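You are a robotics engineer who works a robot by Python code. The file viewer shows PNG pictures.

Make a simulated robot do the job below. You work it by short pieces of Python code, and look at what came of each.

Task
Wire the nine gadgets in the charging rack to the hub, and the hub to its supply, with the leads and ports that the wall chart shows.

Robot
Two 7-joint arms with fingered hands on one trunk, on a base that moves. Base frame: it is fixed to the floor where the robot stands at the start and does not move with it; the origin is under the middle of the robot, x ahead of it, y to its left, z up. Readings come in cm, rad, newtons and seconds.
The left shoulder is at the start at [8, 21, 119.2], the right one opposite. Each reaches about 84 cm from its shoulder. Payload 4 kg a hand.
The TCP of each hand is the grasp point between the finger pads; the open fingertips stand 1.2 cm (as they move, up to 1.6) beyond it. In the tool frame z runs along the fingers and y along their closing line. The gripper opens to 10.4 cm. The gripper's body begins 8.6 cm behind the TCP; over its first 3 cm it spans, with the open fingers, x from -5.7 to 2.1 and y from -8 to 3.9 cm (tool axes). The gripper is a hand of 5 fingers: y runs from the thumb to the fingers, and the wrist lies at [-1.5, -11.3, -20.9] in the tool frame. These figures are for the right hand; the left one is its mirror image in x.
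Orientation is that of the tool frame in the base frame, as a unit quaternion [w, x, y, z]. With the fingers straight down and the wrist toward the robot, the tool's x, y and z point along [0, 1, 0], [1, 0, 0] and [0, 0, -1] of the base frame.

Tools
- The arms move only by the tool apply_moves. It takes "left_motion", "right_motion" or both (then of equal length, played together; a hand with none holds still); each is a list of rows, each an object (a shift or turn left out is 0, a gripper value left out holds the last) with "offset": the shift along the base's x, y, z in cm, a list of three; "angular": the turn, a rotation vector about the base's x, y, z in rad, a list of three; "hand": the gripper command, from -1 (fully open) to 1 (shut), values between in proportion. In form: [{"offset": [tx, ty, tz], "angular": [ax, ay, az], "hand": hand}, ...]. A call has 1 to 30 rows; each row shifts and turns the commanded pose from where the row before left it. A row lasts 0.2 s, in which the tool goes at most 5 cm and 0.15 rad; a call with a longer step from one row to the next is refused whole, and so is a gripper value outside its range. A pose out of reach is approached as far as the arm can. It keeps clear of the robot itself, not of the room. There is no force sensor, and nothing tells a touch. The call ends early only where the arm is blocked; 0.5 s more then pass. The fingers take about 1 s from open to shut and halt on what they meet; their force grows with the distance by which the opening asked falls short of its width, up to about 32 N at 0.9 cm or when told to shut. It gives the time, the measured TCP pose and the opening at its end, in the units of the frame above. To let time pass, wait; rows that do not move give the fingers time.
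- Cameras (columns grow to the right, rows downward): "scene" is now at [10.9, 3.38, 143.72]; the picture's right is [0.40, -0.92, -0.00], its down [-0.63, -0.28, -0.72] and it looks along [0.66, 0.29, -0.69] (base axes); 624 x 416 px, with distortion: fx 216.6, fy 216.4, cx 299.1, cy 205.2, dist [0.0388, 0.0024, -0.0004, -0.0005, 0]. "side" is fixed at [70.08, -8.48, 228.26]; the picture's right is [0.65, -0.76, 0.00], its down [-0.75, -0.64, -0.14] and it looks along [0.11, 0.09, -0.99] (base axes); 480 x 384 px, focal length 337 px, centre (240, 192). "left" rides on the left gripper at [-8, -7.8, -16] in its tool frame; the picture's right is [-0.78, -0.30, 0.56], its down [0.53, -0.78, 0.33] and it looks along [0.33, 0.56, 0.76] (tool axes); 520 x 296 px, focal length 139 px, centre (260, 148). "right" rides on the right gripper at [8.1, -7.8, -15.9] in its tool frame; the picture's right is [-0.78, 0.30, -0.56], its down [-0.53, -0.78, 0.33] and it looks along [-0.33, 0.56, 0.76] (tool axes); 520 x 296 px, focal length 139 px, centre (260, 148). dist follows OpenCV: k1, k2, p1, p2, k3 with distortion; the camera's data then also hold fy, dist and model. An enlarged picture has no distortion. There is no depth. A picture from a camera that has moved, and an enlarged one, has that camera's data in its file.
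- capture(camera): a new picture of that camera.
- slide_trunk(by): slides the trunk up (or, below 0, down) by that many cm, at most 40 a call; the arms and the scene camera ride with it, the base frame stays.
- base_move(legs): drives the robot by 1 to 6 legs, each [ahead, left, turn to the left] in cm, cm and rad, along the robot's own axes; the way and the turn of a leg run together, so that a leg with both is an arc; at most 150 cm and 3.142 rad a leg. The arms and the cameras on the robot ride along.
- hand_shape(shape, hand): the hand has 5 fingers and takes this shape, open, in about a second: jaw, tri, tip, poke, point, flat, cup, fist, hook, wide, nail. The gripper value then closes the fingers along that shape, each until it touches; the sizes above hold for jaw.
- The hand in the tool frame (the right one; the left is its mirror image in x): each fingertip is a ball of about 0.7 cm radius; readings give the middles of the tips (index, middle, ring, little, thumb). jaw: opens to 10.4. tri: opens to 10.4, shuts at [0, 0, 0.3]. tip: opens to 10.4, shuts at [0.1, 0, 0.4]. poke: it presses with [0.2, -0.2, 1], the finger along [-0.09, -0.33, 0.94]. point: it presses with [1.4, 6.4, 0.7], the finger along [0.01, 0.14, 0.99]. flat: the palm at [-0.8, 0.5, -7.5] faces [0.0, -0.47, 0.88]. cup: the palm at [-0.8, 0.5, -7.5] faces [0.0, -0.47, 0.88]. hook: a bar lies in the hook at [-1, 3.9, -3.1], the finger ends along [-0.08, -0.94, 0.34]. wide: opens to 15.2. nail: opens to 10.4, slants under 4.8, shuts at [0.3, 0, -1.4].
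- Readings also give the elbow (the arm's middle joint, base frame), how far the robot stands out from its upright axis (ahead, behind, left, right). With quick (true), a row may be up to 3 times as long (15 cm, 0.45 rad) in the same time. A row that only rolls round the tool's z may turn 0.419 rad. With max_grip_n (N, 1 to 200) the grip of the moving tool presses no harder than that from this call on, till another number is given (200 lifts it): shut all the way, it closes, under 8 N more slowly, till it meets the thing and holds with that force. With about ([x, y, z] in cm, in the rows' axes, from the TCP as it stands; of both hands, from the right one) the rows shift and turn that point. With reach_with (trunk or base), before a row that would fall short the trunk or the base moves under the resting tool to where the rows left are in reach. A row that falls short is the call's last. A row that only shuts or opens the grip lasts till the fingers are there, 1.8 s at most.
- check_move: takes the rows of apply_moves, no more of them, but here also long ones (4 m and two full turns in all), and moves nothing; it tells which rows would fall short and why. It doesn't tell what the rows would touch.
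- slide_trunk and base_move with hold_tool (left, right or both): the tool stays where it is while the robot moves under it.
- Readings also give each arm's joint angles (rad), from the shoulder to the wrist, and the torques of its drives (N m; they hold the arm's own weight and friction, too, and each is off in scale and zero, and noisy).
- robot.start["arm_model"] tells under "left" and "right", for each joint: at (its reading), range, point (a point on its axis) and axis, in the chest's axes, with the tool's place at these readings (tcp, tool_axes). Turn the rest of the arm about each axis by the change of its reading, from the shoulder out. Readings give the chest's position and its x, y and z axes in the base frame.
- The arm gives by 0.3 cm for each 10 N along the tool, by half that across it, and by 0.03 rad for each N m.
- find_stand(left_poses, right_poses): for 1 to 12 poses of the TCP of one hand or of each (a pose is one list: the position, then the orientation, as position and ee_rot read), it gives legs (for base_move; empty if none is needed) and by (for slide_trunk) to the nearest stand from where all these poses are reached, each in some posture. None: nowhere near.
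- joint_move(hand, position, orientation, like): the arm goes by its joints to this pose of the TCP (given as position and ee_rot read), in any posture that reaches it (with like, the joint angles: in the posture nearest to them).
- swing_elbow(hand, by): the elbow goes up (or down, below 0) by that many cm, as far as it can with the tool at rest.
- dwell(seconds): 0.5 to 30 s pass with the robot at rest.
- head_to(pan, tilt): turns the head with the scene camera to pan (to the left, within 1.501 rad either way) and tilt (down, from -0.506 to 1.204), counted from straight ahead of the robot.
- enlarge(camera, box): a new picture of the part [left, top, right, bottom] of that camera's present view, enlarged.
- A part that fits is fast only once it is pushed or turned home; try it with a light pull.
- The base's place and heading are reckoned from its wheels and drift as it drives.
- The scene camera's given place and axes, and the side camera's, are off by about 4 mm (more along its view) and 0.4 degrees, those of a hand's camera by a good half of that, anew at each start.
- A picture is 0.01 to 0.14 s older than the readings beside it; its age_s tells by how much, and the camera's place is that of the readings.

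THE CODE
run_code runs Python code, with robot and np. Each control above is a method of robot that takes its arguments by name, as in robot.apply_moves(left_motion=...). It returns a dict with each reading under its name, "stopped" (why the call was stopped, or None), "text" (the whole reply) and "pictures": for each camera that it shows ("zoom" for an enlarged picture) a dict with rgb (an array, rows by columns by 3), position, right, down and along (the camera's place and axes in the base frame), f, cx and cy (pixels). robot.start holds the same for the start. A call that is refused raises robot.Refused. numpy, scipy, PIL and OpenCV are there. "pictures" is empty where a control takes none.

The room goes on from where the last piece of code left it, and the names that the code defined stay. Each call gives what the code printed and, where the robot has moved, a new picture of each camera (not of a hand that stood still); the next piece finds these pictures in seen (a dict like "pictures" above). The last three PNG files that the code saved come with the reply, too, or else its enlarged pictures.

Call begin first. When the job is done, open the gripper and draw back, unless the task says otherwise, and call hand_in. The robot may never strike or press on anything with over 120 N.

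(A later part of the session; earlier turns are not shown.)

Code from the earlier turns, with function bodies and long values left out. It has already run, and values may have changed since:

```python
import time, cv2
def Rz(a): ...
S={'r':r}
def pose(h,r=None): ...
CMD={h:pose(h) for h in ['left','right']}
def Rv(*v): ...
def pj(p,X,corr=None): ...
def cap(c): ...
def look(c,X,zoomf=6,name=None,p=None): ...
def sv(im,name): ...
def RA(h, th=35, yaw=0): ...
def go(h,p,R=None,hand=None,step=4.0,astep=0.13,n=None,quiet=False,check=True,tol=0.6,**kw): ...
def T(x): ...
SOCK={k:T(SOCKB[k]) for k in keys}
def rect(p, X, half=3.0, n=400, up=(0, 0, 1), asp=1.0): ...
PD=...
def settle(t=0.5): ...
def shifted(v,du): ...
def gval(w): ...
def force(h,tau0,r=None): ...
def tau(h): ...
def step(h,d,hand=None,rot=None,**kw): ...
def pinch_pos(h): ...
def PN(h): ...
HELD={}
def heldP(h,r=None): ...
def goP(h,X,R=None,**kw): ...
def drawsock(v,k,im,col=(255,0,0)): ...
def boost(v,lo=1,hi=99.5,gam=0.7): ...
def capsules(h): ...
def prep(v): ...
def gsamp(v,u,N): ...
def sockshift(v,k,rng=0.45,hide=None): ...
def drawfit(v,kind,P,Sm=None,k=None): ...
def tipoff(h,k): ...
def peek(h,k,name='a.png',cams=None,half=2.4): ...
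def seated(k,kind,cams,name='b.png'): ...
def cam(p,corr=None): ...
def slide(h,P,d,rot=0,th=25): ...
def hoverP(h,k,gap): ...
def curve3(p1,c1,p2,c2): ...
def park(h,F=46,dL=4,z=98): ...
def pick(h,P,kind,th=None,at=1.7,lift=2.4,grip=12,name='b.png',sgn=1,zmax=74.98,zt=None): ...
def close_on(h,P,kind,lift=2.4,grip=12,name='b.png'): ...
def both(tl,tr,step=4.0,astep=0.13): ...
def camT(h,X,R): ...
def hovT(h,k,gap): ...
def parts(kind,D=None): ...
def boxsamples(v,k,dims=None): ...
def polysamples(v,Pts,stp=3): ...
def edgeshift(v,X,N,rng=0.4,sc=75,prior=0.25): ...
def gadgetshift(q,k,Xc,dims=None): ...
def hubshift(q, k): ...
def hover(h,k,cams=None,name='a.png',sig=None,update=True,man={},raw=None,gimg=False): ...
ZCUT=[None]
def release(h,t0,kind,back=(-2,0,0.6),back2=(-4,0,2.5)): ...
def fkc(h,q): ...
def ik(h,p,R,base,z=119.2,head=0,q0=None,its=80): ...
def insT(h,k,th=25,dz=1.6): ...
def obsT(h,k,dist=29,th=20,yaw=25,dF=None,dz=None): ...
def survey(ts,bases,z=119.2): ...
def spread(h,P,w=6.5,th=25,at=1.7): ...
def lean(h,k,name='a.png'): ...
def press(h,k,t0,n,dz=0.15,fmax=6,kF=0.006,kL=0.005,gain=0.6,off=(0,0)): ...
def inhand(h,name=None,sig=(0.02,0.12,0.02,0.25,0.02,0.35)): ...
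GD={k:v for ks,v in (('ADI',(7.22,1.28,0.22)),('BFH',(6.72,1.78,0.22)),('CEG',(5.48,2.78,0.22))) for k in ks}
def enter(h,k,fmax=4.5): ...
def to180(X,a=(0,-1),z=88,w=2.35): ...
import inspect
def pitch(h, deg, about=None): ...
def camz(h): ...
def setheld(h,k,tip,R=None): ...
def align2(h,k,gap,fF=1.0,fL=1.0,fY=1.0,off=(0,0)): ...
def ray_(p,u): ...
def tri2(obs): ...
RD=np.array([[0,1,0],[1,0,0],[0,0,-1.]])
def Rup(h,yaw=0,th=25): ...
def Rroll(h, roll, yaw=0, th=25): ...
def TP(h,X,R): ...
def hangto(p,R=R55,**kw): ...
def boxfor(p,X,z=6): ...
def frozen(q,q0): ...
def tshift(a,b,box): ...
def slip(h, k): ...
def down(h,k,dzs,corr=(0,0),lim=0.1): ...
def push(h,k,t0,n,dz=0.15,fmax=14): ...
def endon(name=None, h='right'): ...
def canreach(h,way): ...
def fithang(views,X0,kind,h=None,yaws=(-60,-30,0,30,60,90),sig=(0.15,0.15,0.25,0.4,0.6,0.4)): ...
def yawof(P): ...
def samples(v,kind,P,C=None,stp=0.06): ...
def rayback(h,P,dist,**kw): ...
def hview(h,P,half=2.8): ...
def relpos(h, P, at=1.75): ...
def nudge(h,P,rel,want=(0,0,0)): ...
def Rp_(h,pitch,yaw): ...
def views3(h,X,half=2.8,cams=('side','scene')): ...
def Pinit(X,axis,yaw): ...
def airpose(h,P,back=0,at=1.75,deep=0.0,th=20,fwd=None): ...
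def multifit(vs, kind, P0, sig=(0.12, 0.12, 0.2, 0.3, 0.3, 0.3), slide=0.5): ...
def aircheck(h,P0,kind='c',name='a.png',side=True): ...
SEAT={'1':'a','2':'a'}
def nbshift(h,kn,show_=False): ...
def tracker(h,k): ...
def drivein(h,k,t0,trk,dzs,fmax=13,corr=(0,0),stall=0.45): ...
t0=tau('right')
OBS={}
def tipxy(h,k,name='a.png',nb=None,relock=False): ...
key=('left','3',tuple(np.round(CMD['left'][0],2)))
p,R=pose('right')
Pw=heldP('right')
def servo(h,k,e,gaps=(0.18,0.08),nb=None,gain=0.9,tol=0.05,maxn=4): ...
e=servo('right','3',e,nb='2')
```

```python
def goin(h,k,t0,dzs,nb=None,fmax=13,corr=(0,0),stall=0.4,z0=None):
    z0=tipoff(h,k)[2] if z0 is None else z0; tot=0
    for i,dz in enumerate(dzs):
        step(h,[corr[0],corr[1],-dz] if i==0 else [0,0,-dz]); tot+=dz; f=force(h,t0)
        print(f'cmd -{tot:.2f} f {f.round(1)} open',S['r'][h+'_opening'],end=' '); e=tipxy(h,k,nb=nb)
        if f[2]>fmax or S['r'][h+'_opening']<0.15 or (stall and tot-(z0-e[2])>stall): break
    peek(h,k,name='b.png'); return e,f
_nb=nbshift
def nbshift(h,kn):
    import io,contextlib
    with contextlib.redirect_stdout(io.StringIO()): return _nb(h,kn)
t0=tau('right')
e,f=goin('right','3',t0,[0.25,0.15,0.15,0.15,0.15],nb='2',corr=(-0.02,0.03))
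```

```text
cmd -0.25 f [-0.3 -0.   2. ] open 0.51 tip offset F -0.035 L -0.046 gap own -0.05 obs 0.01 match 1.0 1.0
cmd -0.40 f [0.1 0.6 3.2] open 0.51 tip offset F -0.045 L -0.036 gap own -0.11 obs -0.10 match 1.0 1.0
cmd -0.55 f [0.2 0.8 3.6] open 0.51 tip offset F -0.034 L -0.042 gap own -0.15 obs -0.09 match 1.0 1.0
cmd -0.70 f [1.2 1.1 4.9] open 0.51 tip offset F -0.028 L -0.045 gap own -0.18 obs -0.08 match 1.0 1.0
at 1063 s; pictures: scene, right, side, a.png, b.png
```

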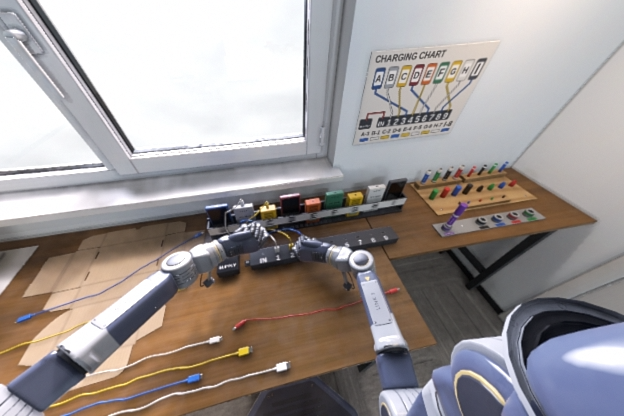

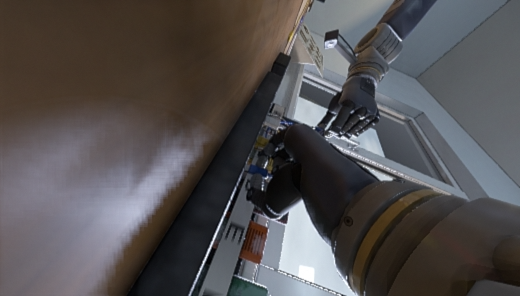

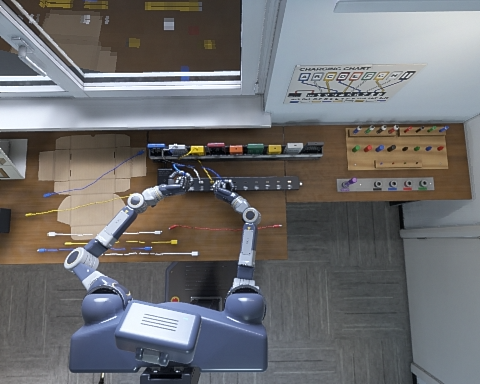

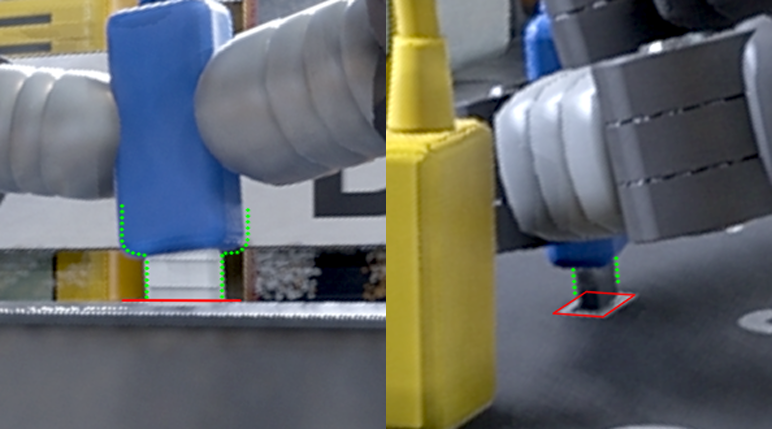

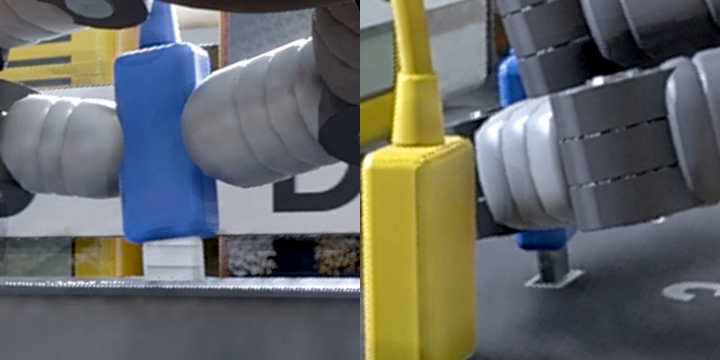

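```python
def leanxy(h,k,name='b.png',zt=None,rng=12):
    o='left' if h=='right' else 'right'; kind=HELD[h]['kind']; P=heldP(h); ZCUT[0]=SOCK[k][2]+0.02
    tip=P[0]+P[1][:,2]*PD[kind]['l']; X=SOCK[k]+[0,0,1.6]; A=[];b=[];ims=[]
    Pv=(tip+[0,0,PD[kind]['l']],Rz(np.radians(yawof(P) if kind!='o' else 0))@RD)
    for c in (h,o):
        v=prep(boost(rect(look(c,X,6),X,2.6,390,asp=0.8))); Sm=samples(v,kind,Pv,capsules(h)); N=Sm[1]; m=np.abs(N[:,0])>0.9
        u=pj(v,Pv[0]+Sm[0][m]@Pv[1].T); N=N[m]; u0=pj(v,tip); best=[]
        for an in np.arange(-rng,rng+0.1,0.5):
            dx=np.arange(-30,31,1.0); U=u[None].repeat(len(dx),0); U[...,0]+=dx[:,None]+np.tan(np.radians(an))*(u0[1]-u[:,1])[None]
            s=np.sqrt(np.minimum(gsamp(v,U,N[None]),12)+0.3).sum(1)-3*(dx/20)**2-2*(an/10)**2; i=s.argmax(); best.append((s[i],an,dx[i]))
        s,an,dx=max(best); U=u.copy(); U[:,0]+=dx+np.tan(np.radians(an))*(u0[1]-u[:,1]); im=v['rgb'].copy()
        for w in U: cv2.circle(im,(int(w[0]*16),int(w[1]*16)),14,(0,255,0),-1,cv2.LINE_AA,4)
        ims.append(im); rt=T(np.array(v['position'])+np.array(v['right']))-T(np.array(v['position'])); A.append(rt[:2]); b.append(an)
    top=np.linalg.solve(np.array(A),np.array(b)); ZCUT[0]=None; sv(np.hstack(ims),name)
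    print(f'top leans to F {top[0]:.1f} L {top[1]:.1f} deg'); 
    a=np.array([-np.radians(top[0]),-np.radians(top[1]),-1]); Pn=Pinit(tip,a,yawof(Pv)); p,R=pose(h)
    HELD[h]['P']=(R.T@(tip-Pn[1][:,2]*PD[kind]['l']-p),R.T@Pn[1]); return top
top=leanxy('right','3')
```

```text
top leans to F 7.4 L 8.0 deg
at 1063 s; pictures: b.png
```

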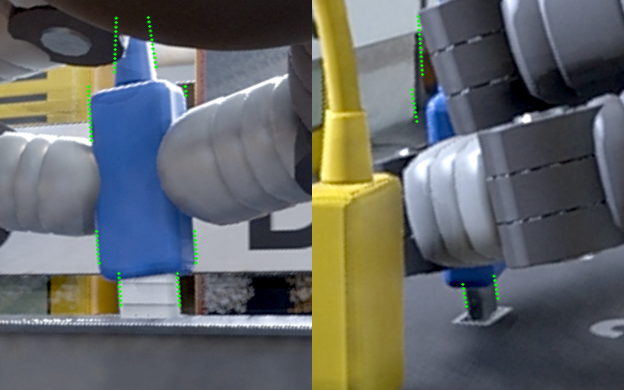

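```python
def upright(h,k,top,roll=0.5,dz=0.0,lever=2.0):
    d=-np.radians(top)*lever; p,R=CMD[h]; X=p+R@PN(h); dR=Rv(roll*top[1],0,0)
    P=heldP(h); tip=P[0]+P[1][:,2]*PD[HELD[h]['kind']]['l']
    go(h,X+[d[0],d[1],-dz]+dR@(p-X),dR@R,quiet=True,check=False,tol=2.0,n=2)
    p,R=pose(h); Pv=Rz(np.radians(yawof(P) if HELD[h]['kind']!='o' else 0))@RD
    HELD[h]['P']=(R.T@(tip+[0,0,PD[HELD[h]['kind']]['l']-dz*0.5]-p),R.T@Pv)
upright('right','3',np.array([4.4,6.0]),dz=0.1); print(force('right',t0))
e=tipxy('right','3',nb='2')
e,f=goin('right','3',t0,[0.15,0.15],nb='2',stall=0)
```

```text
[2.069 2.115 6.129]
tip offset F -0.028 L -0.009 gap own -0.15 obs -0.18 match 0.92 1.0
cmd -0.15 f [-1.4  0.5  9.5] open 0.52 tip offset F 0.228 L 0.148 gap own -0.10 obs -0.17 match 0.97 1.0
cmd -0.30 f [-0.1  1.6 10.3] open 0.54 tip offset F 0.207 L 0.182 gap own -0.20 obs -0.22 match 0.96 1.0
at 1065 s; pictures: scene, right, side, a.png, b.png
```

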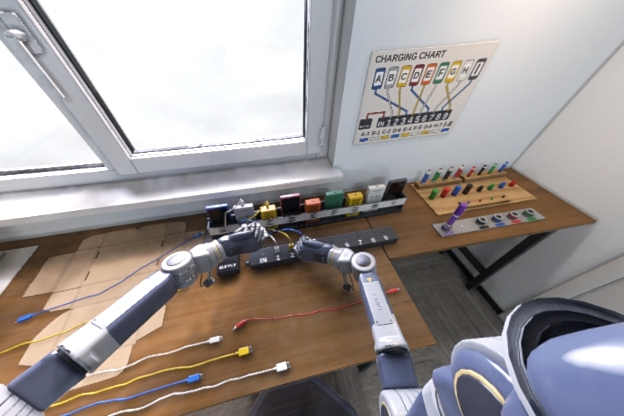

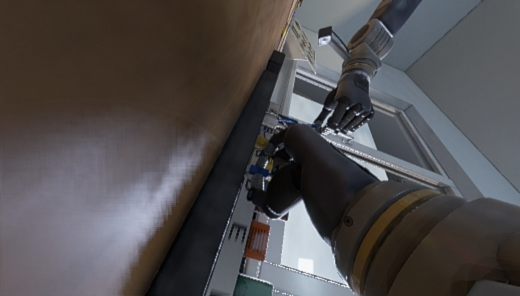

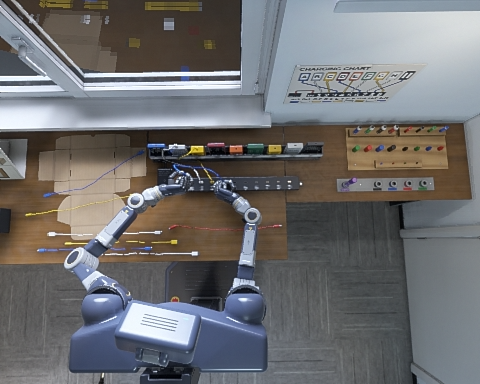

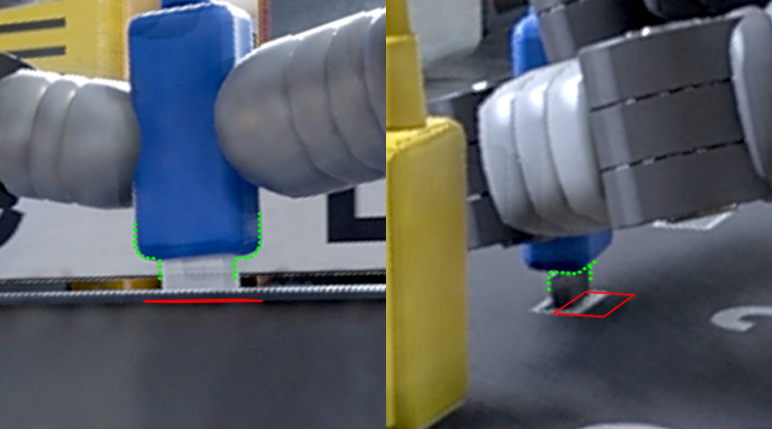

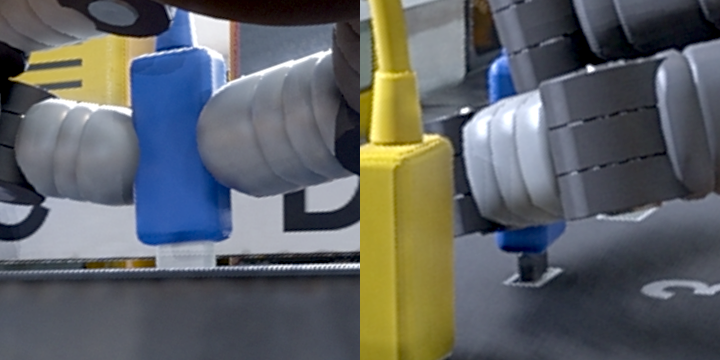

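```python
def sockshift2(v,k,rng=0.45,hide=None,d0=(0,0),vr=None):
    w=shifted(v,np.array(d0,float)); s,d=sockshift(w,k,rng=rng); return s,d+np.array(d0,float)
def olook(c,X,k,relock=False):
    # zoom of the resting observer, with the camera's pose as it read at the first look
    key=(c,tuple(np.round(CMD[c][0],2)))
    if key not in OBS or relock: OBS[key]={'p':cap(c)}
    p=OBS[key]['p']; q=look(c,X,6,p=p); bk=tuple(np.round(X,2))
    if bk not in OBS[key]:
        now=cap(c); A0=np.array([p['right'],p['down'],p['along']]); A1=np.array([now['right'],now['down'],now['along']]); M=A0.T@A1
        OBS[key][bk]={kk:q[kk] for kk in q if kk!='rgb'}
        for kk in ('right','down','along'): OBS[key][bk][kk]=M@np.array(q[kk])
        OBS[key][bk]['position']=np.array(p['position'])
    d=dict(OBS[key][bk]); d['rgb']=q['rgb']; return d,OBS[key]
src=inspect.getsource(tipxy)
src=src.replace("v=boost(rect(look(c,X,6),X,2.2,330,asp=0.9))","q,ob=olook(c,X,k,relock) if c==o else (look(c,X,6),None); v=boost(rect(q,X,2.2,330,asp=0.9))")
src=src.replace("""            key=(c,k,tuple(np.round(CMD[c][0],2)))
            if relock or key not in OBS:
                s,du=sockshift(v,k); OBS[key]=du; print('  observer lock',round(s,2),(du/75).round(3))
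            du=OBS[key]""","""            if k not in ob:
                s,du=sockshift2(v,k,rng=lockrng,d0=np.array(lock0)*75); ob[k]=du; print('  observer lock',round(s,2),(du/75).round(3))
            du=ob[k]""").replace("relock=False):","relock=False,lock0=(0,0),lockrng=0.4):")
exec(src); TIPSRC=src
setheld('right','3',[0,0,-0.22])
e=tipxy('right','3',nb='2',lock0=(-0.1,0),lockrng=0.12)
e,f=goin('right','3',t0,[0.15,0.15,0.15],nb='2',stall=0,corr=(-0.07,0),fmax=14)
```

```text
observer lock 0.62 [-0.12   0.012]
tip offset F -0.044 L 0.052 gap own -0.22 obs -0.25 match 0.97 1.0
cmd -0.15 f [ 0.3  1.7 11.1] open 0.55 tip offset F -0.043 L 0.057 gap own -0.23 obs -0.25 match 0.93 1.0
cmd -0.30 f [ 0.7  1.5 11.2] open 0.56 tip offset F -0.041 L 0.039 gap own -0.38 obs -0.38 match 0.9 1.0
cmd -0.45 f [1.1 1.6 9.5] open 0.56 Traceback (most recent call last):
  File "code195", line 25, in <module>
    e,f=goin('right','3',t0,[0.15,0.15,0.15],nb='2',stall=0,corr=(-0.07,0),fmax=14)
        ~~~~^^^^^^^^^^^^^^^^^^^^^^^^^^^^^^^^^^^^^^^^^^^^^^^^^^^^^^^^^^^^^^^^^^^^^^^
  File "code192", line 5, in goin
    print(f'cmd -{tot:.2f} f {f.round(1)} open',S['r'][h+'_opening'],end=' '); e=tipxy(h,k,nb=nb)
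                                                                                 ~~~~~^^^^^^^^^^^
  File "code91", line 21, in edgeshift
    s=np.sqrt(np.minimum(gsamp(v,u[None]+D[:,None],N[None]),12)+0.3).sum(1)-4*((D/sc/prior)**2).sum(1)
                         ~~~~~^^^^^^^^^^^^^^^^^^^^^^^^^^^^^
  File "code58", line 51, in gsamp
    gx=cv2.remap(v['gx'],uu[...,0],uu[...,1],cv2.INTER_LINEAR).reshape(-1,3)[:n].reshape(sh+(3,)); gy=cv2.remap(v['gy'],uu[...,0],uu[...,1],cv2.INTER_LINEAR).reshape(-1,3)[:n].reshape(sh+(3,))
       ~~~~~~~~~^^^^^^^^^^^^^^^^^^^^^^^^^^^^^^^^^^^^^^^^^^^^^^
cv2.error: OpenCV(4.12.0) /io/opencv/modules/imgproc/src/imgwarp.cpp:1703: error: (-215:Assertion failed) !_map1.empty() in function 'remap'
at 1067 s; pictures: scene, right, side, a.png
```

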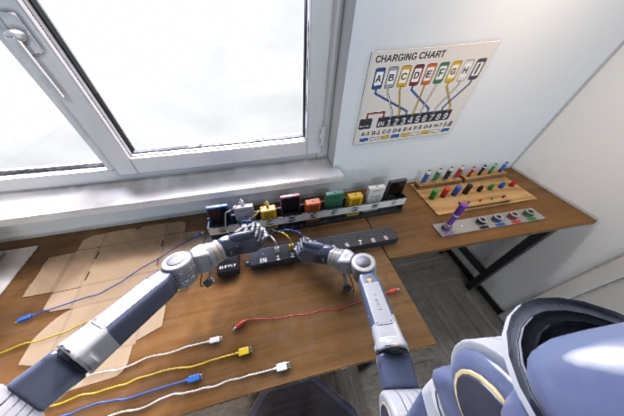

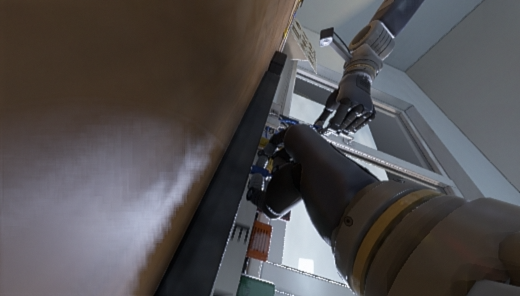

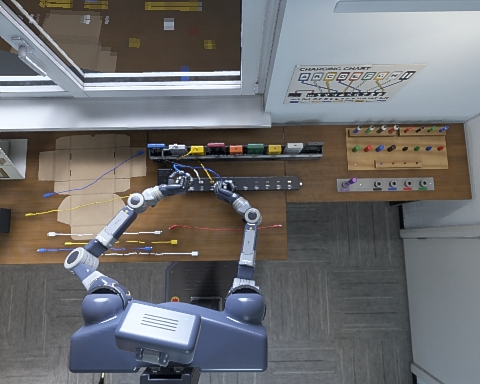

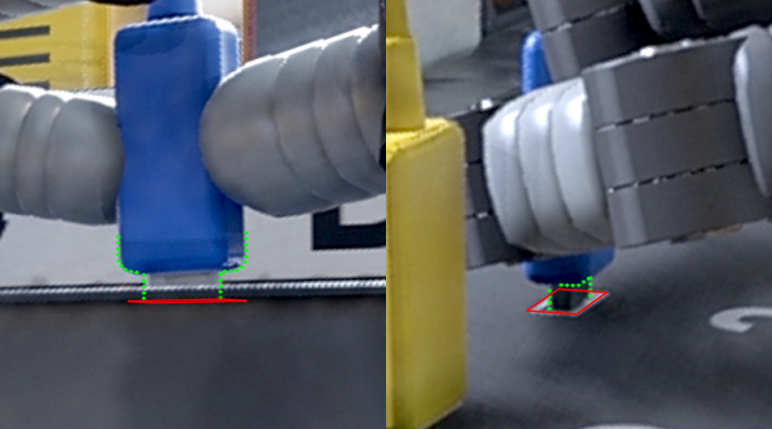

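```python
def home(h,k,t0,n=5,dz=0.15,fmax=15):
    ZCUT[0]=None; o='left' if h=='right' else 'right'; ims=[]
    for i in range(n):
        step(h,[0,0,-dz]); f=force(h,t0); print(f'  f {f.round(1)} pinch {(pinch_pos(h)-SOCK[k]).round(2)} open',S['r'][h+'_opening'])
        X=SOCK[k]+[0,0,0.8]; q,_=olook(o,X,k); ims.append(boost(rect(q,X,1.8,300,asp=0.8))['rgb'])
        if f[2]>fmax or S['r'][h+'_opening']<0.15: break
    sv(np.hstack(ims),'a.png'); peek(h,k,name='b.png')
home('right','3',t0); print(camz('right'))
```

```text
f [ 0.2  1.4 12.3] pinch [-0.03 -0.14  1.14] open 0.56
  f [-0.1  1.3 12.2] pinch [ 0.02 -0.01  0.9 ] open 0.56
  f [ 1.4  1.3 12.7] pinch [-0.03 -0.14  0.85] open 0.57
  f [ 0.8 -0.1 12.9] pinch [-0.09  0.01  0.77] open 0.57
  f [ 0.6  1.3 13.7] pinch [ 0.16 -0.12  0.68] open 0.59
[ 57.481 -53.857  75.475]
at 1069 s; pictures: scene, right, side, a.png, b.png
```

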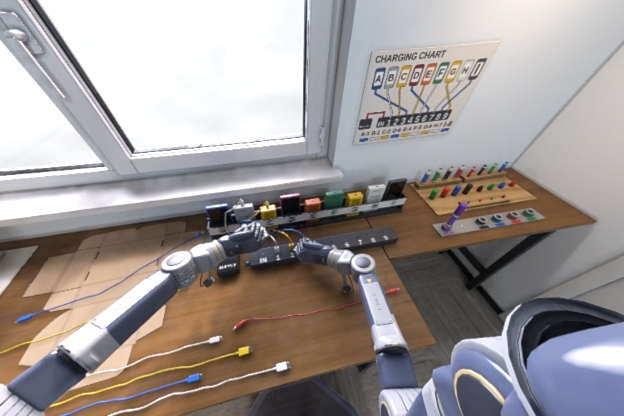

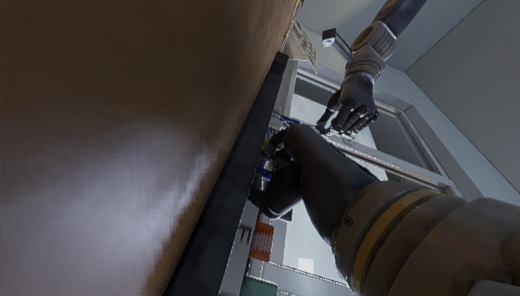

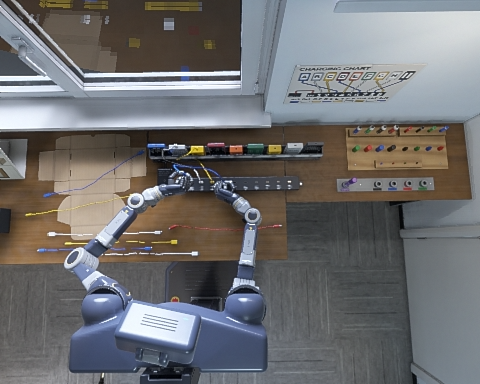

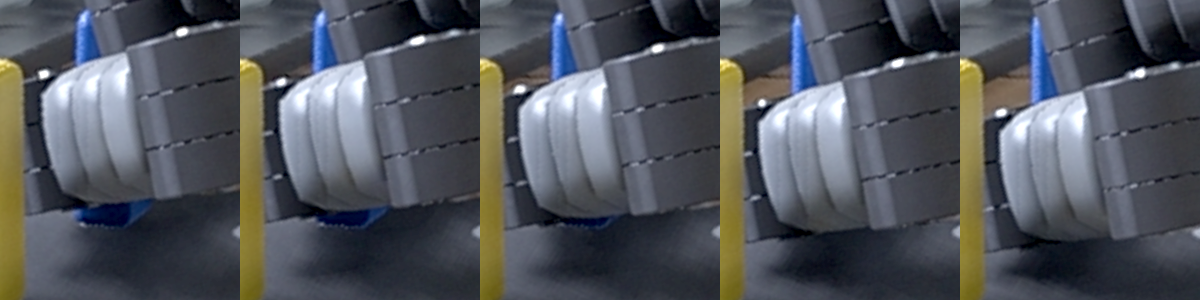

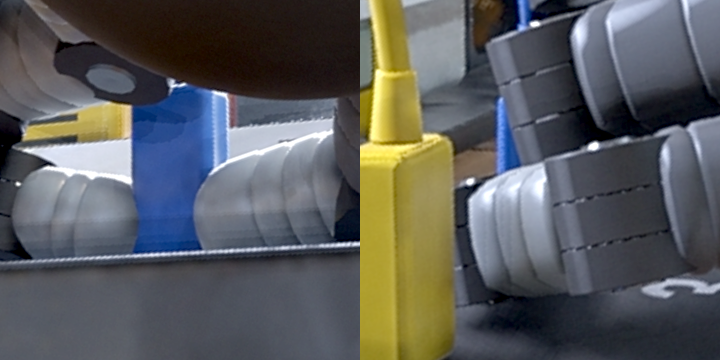

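```python
release('right',t0,'c'); SEAT['3']='c'
step('right',[-3,-3,4]); settle()
seated('3','c',['left','right'],name='b.png')
inhand('left','a.png',sig=(0.1,0.1,0.15,0.25,0.25,0.25)); Pw=heldP('left'); print(relpos('left',Pw),Pw[1][:,2],yawof(Pw),S['r']['left_opening'])
```

```text
inhand [(97, 1.0)] [0.169 0.104 0.269]
[-0.047  0.055  0.227] [-0.011 -0.032 -0.999] -18.972405719535722 0.41
at 1075 s; pictures: scene, right, side, b.png, a.png
```

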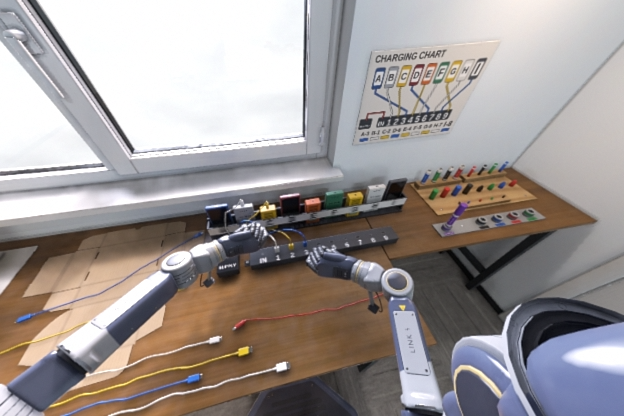

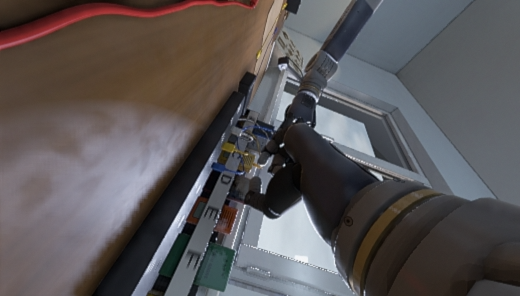

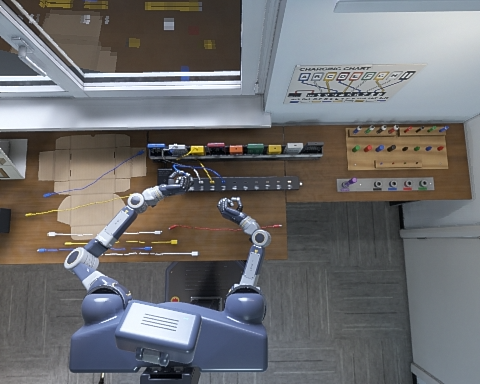

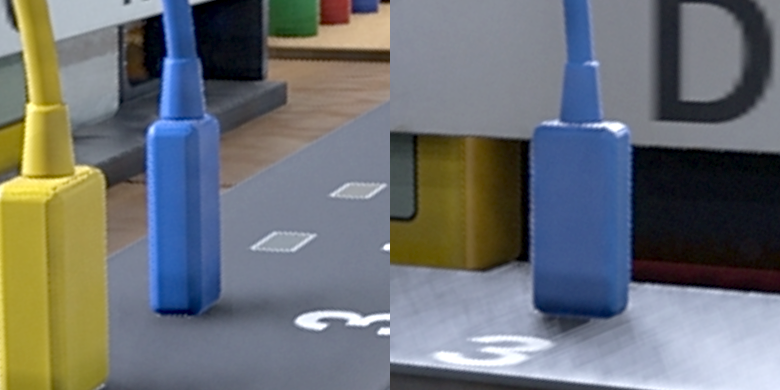

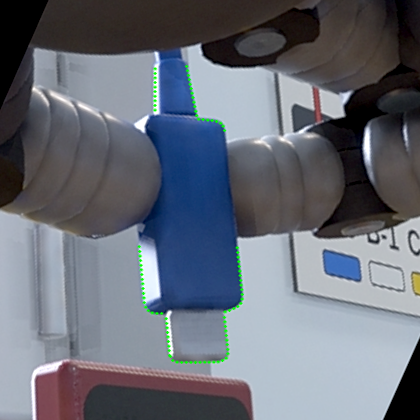

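```python
goP('left',[77,-27,98],RA('left',10,-18),step=3,quiet=True)
goP('right',[70,-48,98],RA('right',25,15),quiet=True)
goP('left',[86.5,-17.5,96],RA('left',10,-4),step=3)
settle(); inhand('left',sig=(0.1,0.1,0.15,0.25,0.25,0.25))
both(hovT('left','A',1.2),obsT('right','A',dF=-10,dz=6.5,dist=27,th=15)); settle()
step('left',[0,0,0],hand=1.0,max_grip_n=16)
r=hover('left','A',sig=(0.1,0.08,0.15,0.25,0.25,0.25))
```

```text
FELL SHORT time_s: 1077.9
left_position: [76.65, 31.84, 97.76]
left_ee_rot: [-0.142, 0.749, 0.163, 0.626]
left_opening: 0.43
left_shape: nail
left_fingertips: [[-0.61, 0.8, -1.28], [0.88, -0.29, -5.91], [2.58, -0.4, -6.51], [3.69, -0.53, -7.11], [-0.33, -1.36, -1.45]]
left_joint angles: [0.956, 1.127, -1.765, 1.644, -0.496, 0.187, 0.105]
left_joint torques: [-0.33, 13.43, 3.78, 3.51, 0.36, 0.05, 0.13]
left_elbow: [23.35, 35.88, 106.78]
right_position: [84.98, 12.69, 97.43]
right_ee_rot: [0.47, -0.406, 0.74, 0.258]
right_opening: 1.68
right_shape: nail
right_fingertips: [[0.23, 1.6, -1.33], [-0.8, -0.33, 
Traceback (most recent call last):
  File "code198", line 2, in <module>
    goP('right',[70,-48,98],RA('right',25,15),quiet=True)
    ~~~^^^^^^^^^^^^^^^^^^^^^^^^^^^^^^^^^^^^^^^^^^^^^^^^^^
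  File "code55", line 4, in goP
    return go(h,np.array(X,float)-R@PN(h),R,**kw)
  File "code14", line 18, in go
    print('FELL SHORT',r['text'][:600]); CMD[h]=pose(h); raise RuntimeError('short')
                                                         ^^^^^^^^^^^^^^^^^^^^^^^^^^^
RuntimeError: short
at 1078 s; pictures: scene, right, left, side
```

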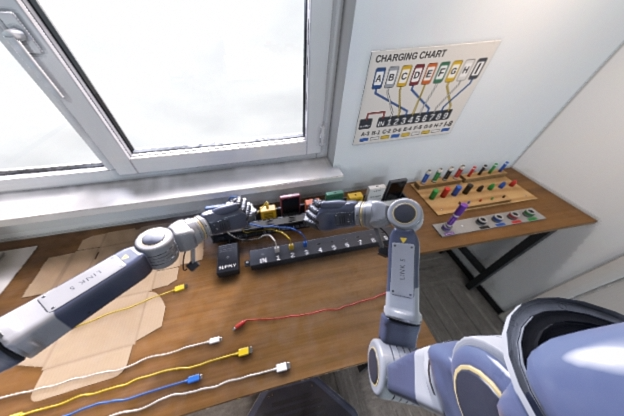

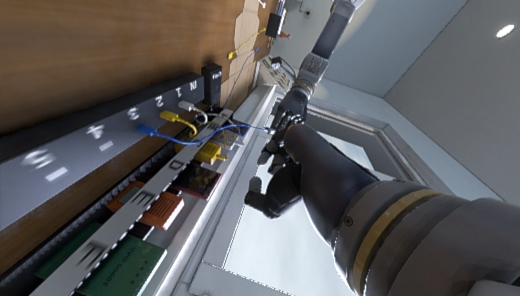

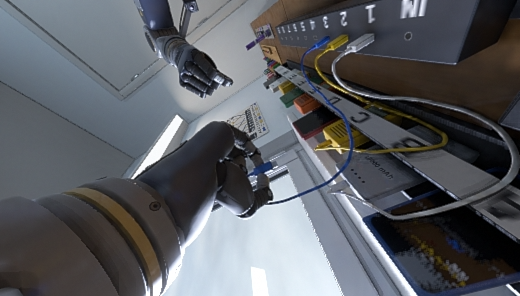

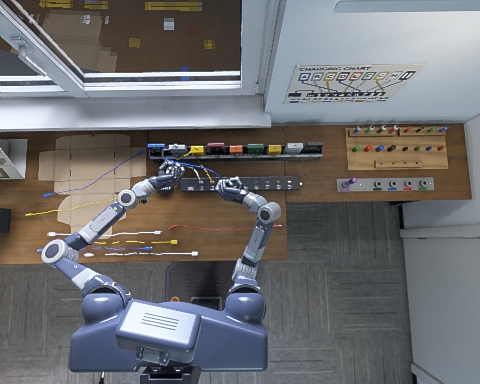

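```python
go.__defaults__=tuple(0.95 if x==0.6 else x for x in go.__defaults__)
goP('left',[80,-18,95.5],RA('left',10,-8),step=3,quiet=True)
goP('left',[86.5,-17.3,94.3],RA('left',10,-4),step=2)
settle(); inhand('left',sig=(0.1,0.1,0.15,0.25,0.25,0.25))
both(hovT('left','A',1.2),obsT('right','A',dF=-10,dz=6.5,dist=27,th=15)); settle()
step('left',[0,0,0],hand=1.0,max_grip_n=16)
r=hover('left','A',sig=(0.1,0.08,0.15,0.25,0.25,0.25))
```

```text
left p [ 88.022 -17.227  94.12 ] err [ 0.06   0.175 -0.145] rot err deg [ 0.718  0.024 -0.179] open 0.44 q [ 0.913  1.019 -1.595  1.297 -0.492  0.272  0.014]
inhand [(95, 1.0)] [ 0.078  0.032 -0.184]
left p [ 88.383 -17.441  93.46 ] err [0.017 0.159 0.069] rot err deg [ 0.718  0.024 -0.179] open 0.44 q [ 0.894  0.993 -1.576  1.267 -0.497  0.284 -0.009]
right p [ 89.812 -29.689  99.81 ] err [ 0.098 -0.136 -0.055] rot err deg [-0.188 -0.028  0.382] open 1.68 q [-0.143  0.834  0.068  0.988 -1.99   1.124  0.548]
  left ref score 0.96 shift cm [-0.08   0.051]
  right ref score 0.65 shift cm [-0.036  0.001]
  fit [(99, 0.99), (80, 0.91)] moved [-0.317  0.133 -0.096] opening 0.39
tip-sock [-0.326  0.15   1.298]  lean of tip F -1.8 L 4.9 yaw -3.4
at 1084 s; pictures: scene, right, left, side, a.png
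```

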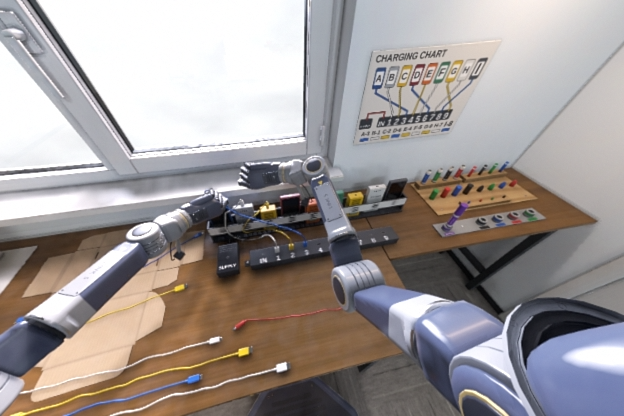

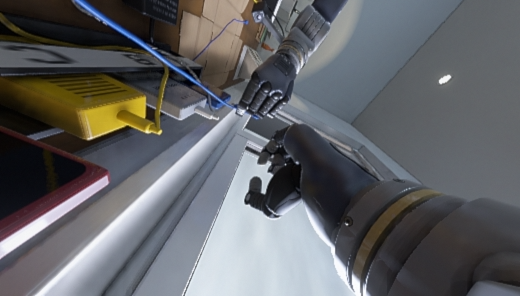

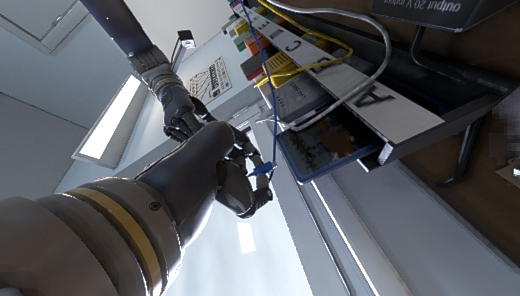

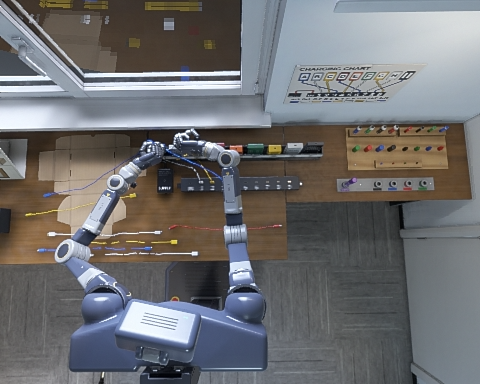

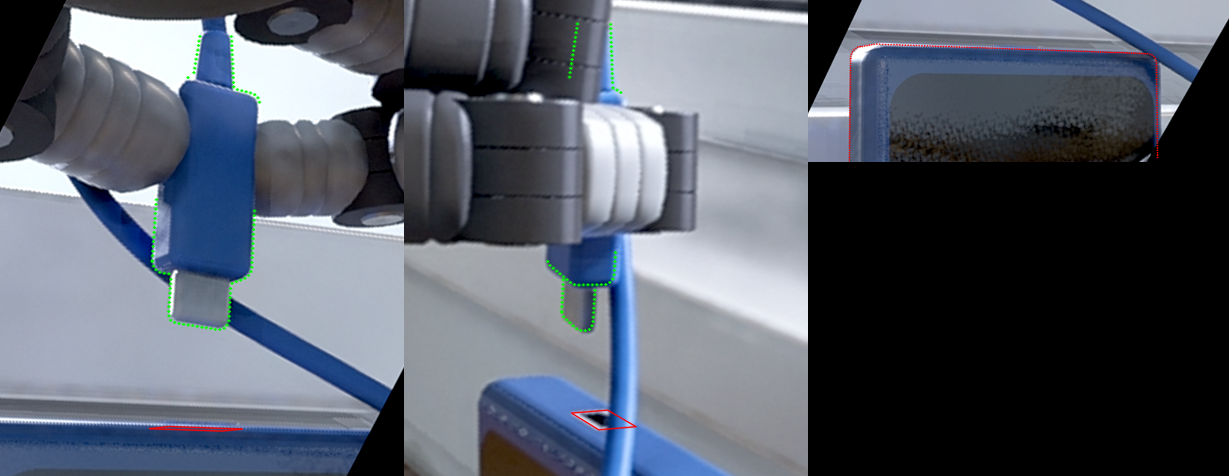

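```python
align2('left','A',0.55,fF=0.7)
r=hover('left','A',sig=(0.06,0.06,0.1,0.15,0.15,0.15),name='b.png')
e=tipxy('left','A',lockrng=0.2)
```

```text
left ref score 0.92 shift cm [-0.059  0.024]
  right ref score 0.69 shift cm [-0.036  0.01 ]
  fit [(98, 1.0), (82, 0.99)] moved [-0.055 -0.138  0.097] opening 0.39
tip-sock [-0.104 -0.115  0.633]  lean of tip F -2.9 L 0.1 yaw 2.1
  own lock 0.92 [-0.059  0.024]
  observer lock 0.69 [-0.039  0.011]
tip offset F -0.084 L -0.120 gap own 0.65 obs 0.59 match 1.0 0.98
at 1086 s; pictures: scene, left, side, b.png, a.png
```

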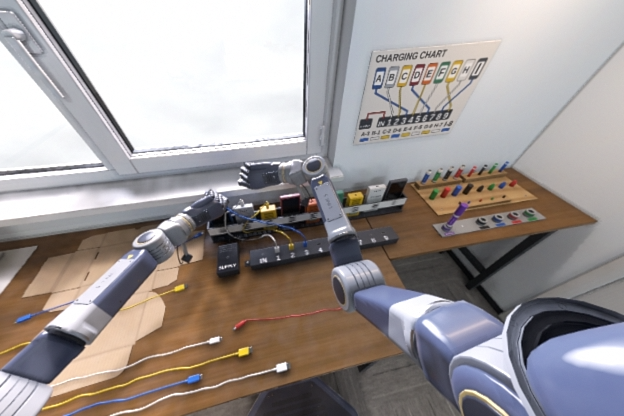

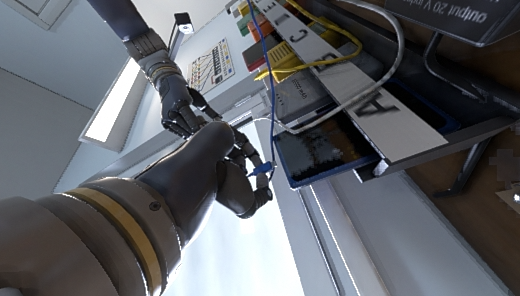

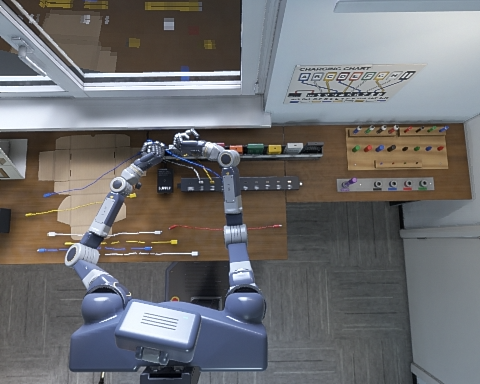

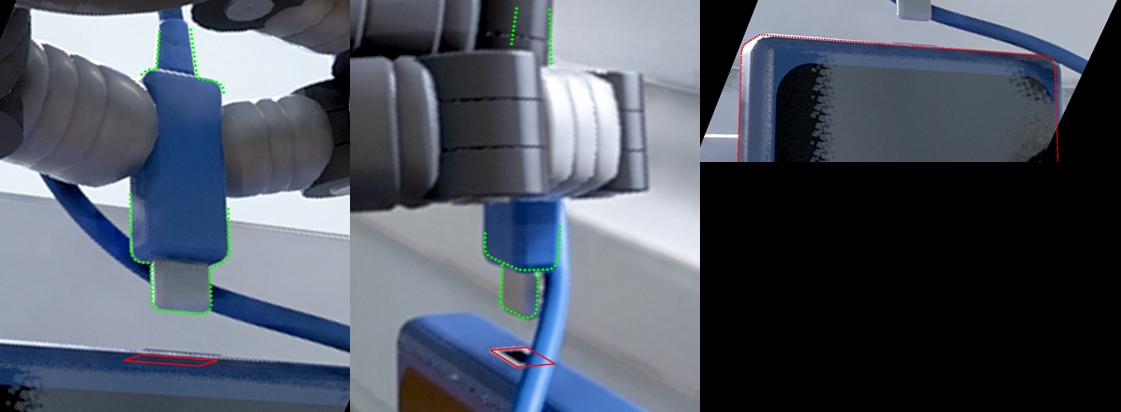

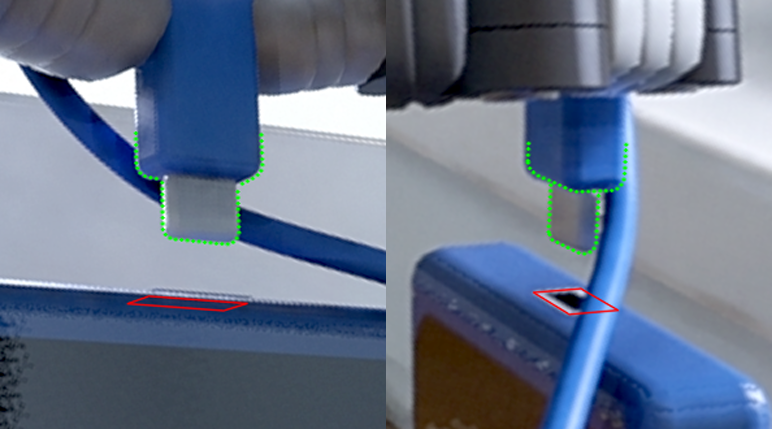

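```python
e=servo('left','A',e,gaps=(0.3,0.15))
t0=tau('left')
e,f=goin('left','A',t0,[0.25,0.15,0.15],corr=(-0.8*e[0],-0.8*e[1]))
```

```text
own lock 0.92 [-0.048  0.053]
tip offset F -0.053 L -0.006 gap own 0.34 obs 0.28 match 1.0 1.0
  own lock 0.84 [0.064 0.147]
tip offset F 0.032 L 0.188 gap own 0.29 obs 0.18 match 1.0 0.98
  own lock 0.83 [0.168 0.104]
tip offset F 0.010 L 0.156 gap own 0.23 obs 0.15 match 1.0 1.0
  own lock 0.84 [0.168 0.181]
tip offset F 0.026 L -0.142 gap own 0.25 obs 0.15 match 1.0 1.0
cmd -0.25 f [ 0.  -0.1  0.4] open 0.39   own lock 0.84 [-0.043  0.155]
tip offset F -0.040 L -0.208 gap own 0.08 obs -0.00 match 1.0 1.0
cmd -0.40 f [-0.1  0.4  3. ] open 0.39   own lock 0.88 [0.152 0.125]
tip offset F 0.021 L -0.077 gap own -0.00 obs -0.08 match 1.0 1.0
cmd -0.55 f [-0.5  0.4  5.1] open 0.39   own lock 0.82 [0.176 0.171]
tip offset F 0.020 L -0.045 gap own 0.01 obs -0.07 match 1.0 1.0
at 1090 s; pictures: scene, left, side, a.png, b.png
```

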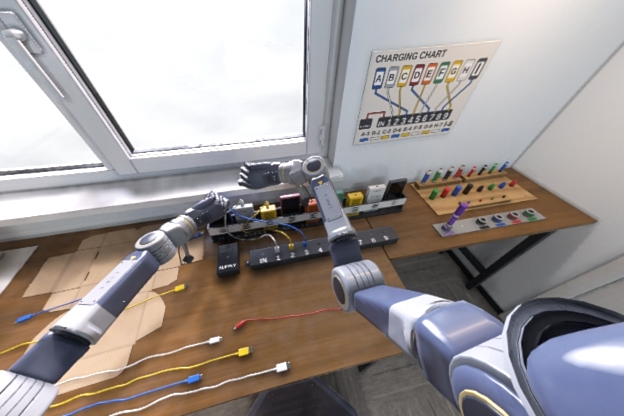

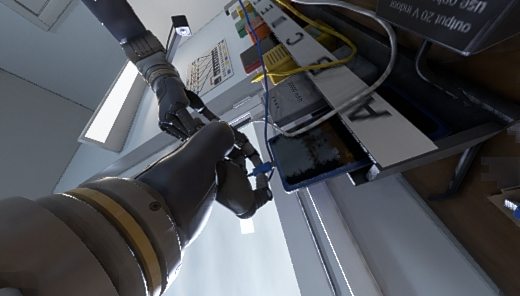

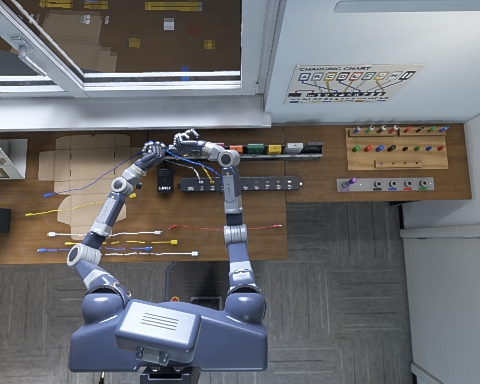

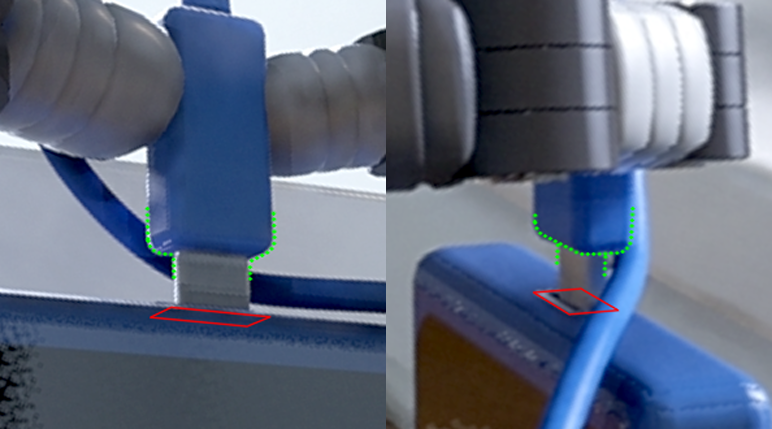

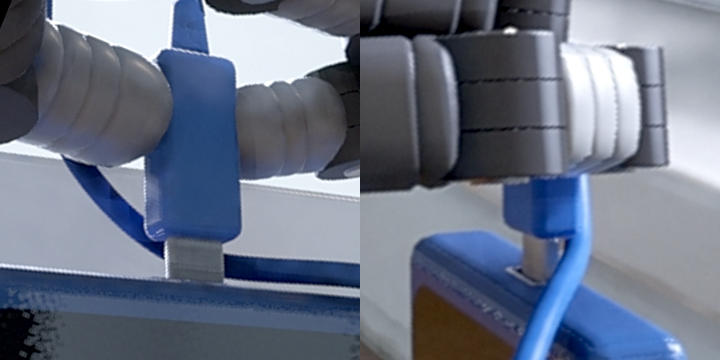

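```python
step('left',[0,0,0],hand=1.0,max_grip_n=18)
home('left','A',t0,n=5,fmax=11.5)
```

```text
f [-0.7 -0.5  6.8] pinch [ 0.2  -0.09  2.23] open 0.37
  f [-0.8 -0.5  8.1] pinch [ 0.27 -0.12  2.2 ] open 0.37
  f [ 0.5 -1.3  9. ] pinch [ 0.28 -0.12  2.16] open 0.37
  f [ 0.2 -0.8 10.6] pinch [-0.01 -0.13  2.16] open 0.36
  f [-0.7 -0.4  4.7] pinch [ 0.26 -0.05  1.55] open 0.23
at 1094 s; pictures: scene, left, side, a.png, b.png
```

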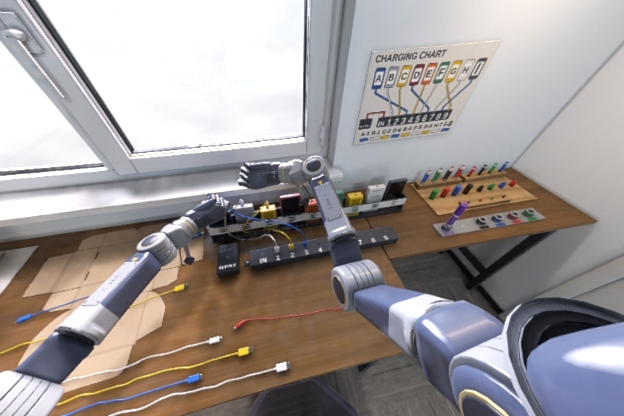

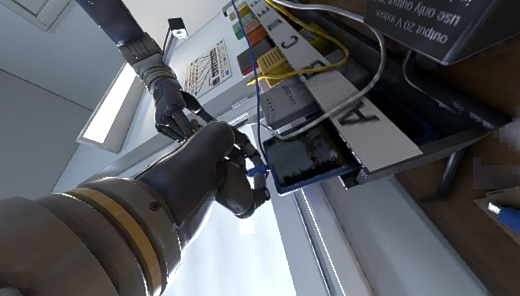

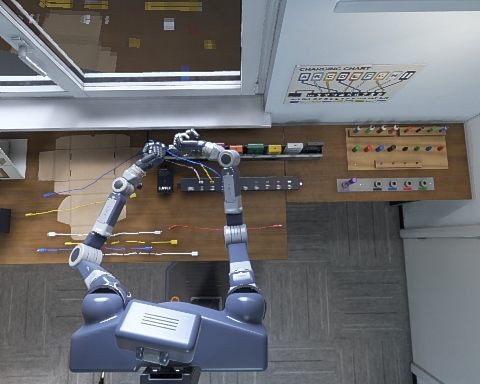

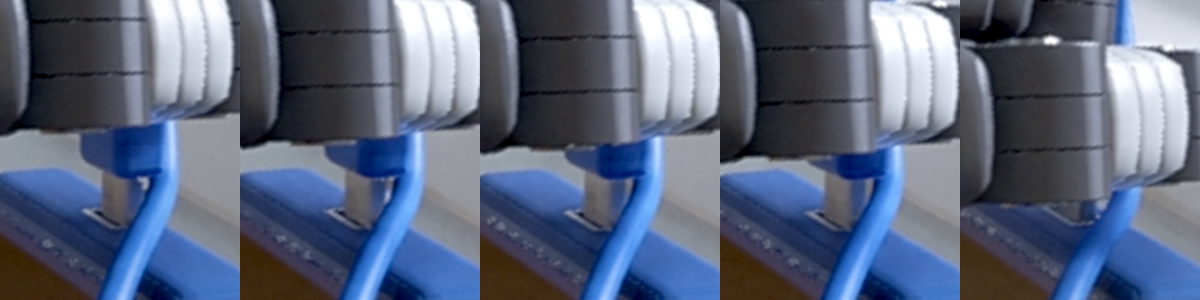

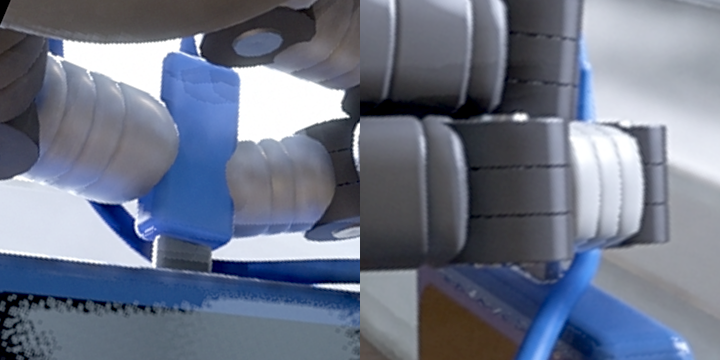

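```python
step('left',[0,0,0],hand=1.0,max_grip_n=8)
X=SOCK['A']+[0,0,1.6]
vs=[boost(rect(look(c,X,6),X,3.0,450,asp=0.9)) for c in ('left','right','side')]; sv(np.hstack([v['rgb'] for v in vs]),'a.png'); print(S['r']['left_opening'],force('left',t0))
```

```text
0.18 [-2.841 -1.315  6.027]
at 1095 s; pictures: scene, side, a.png
```

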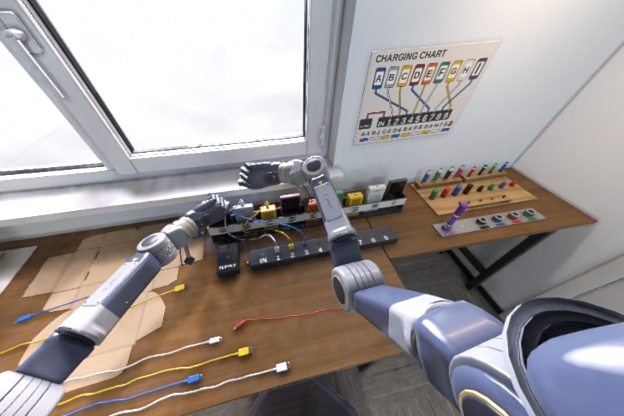

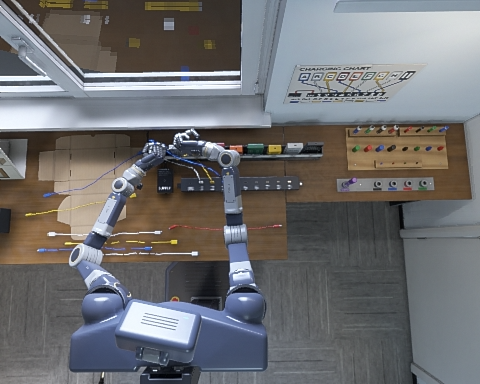

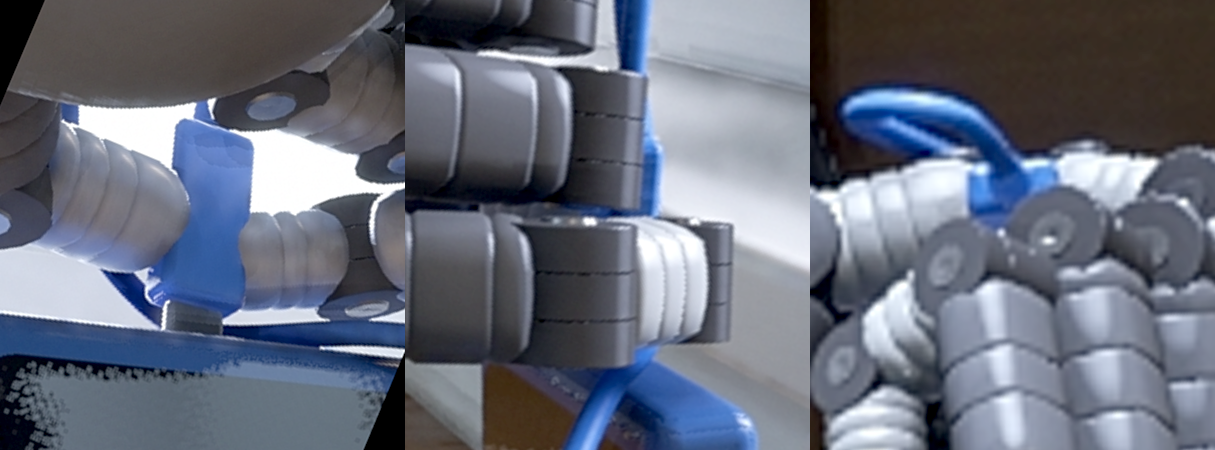

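```python
step('left',[0.15,0,0.25]); print(force('left',t0))
step('left',[0.1,0,0.0],hand=gval(1.9)); settle(); print(force('left',t0))
vs=[boost(rect(look(c,X,6),X,3.0,450,asp=0.9)) for c in ('left','right','side')]; sv(np.hstack([v['rgb'] for v in vs]),'a.png'); print(S['r']['left_opening'])
```

```text
[-0.75  -0.276 -0.381]
[-0.346  0.495 -0.073]
2.0
at 1097 s; pictures: scene, left, side, a.png
```

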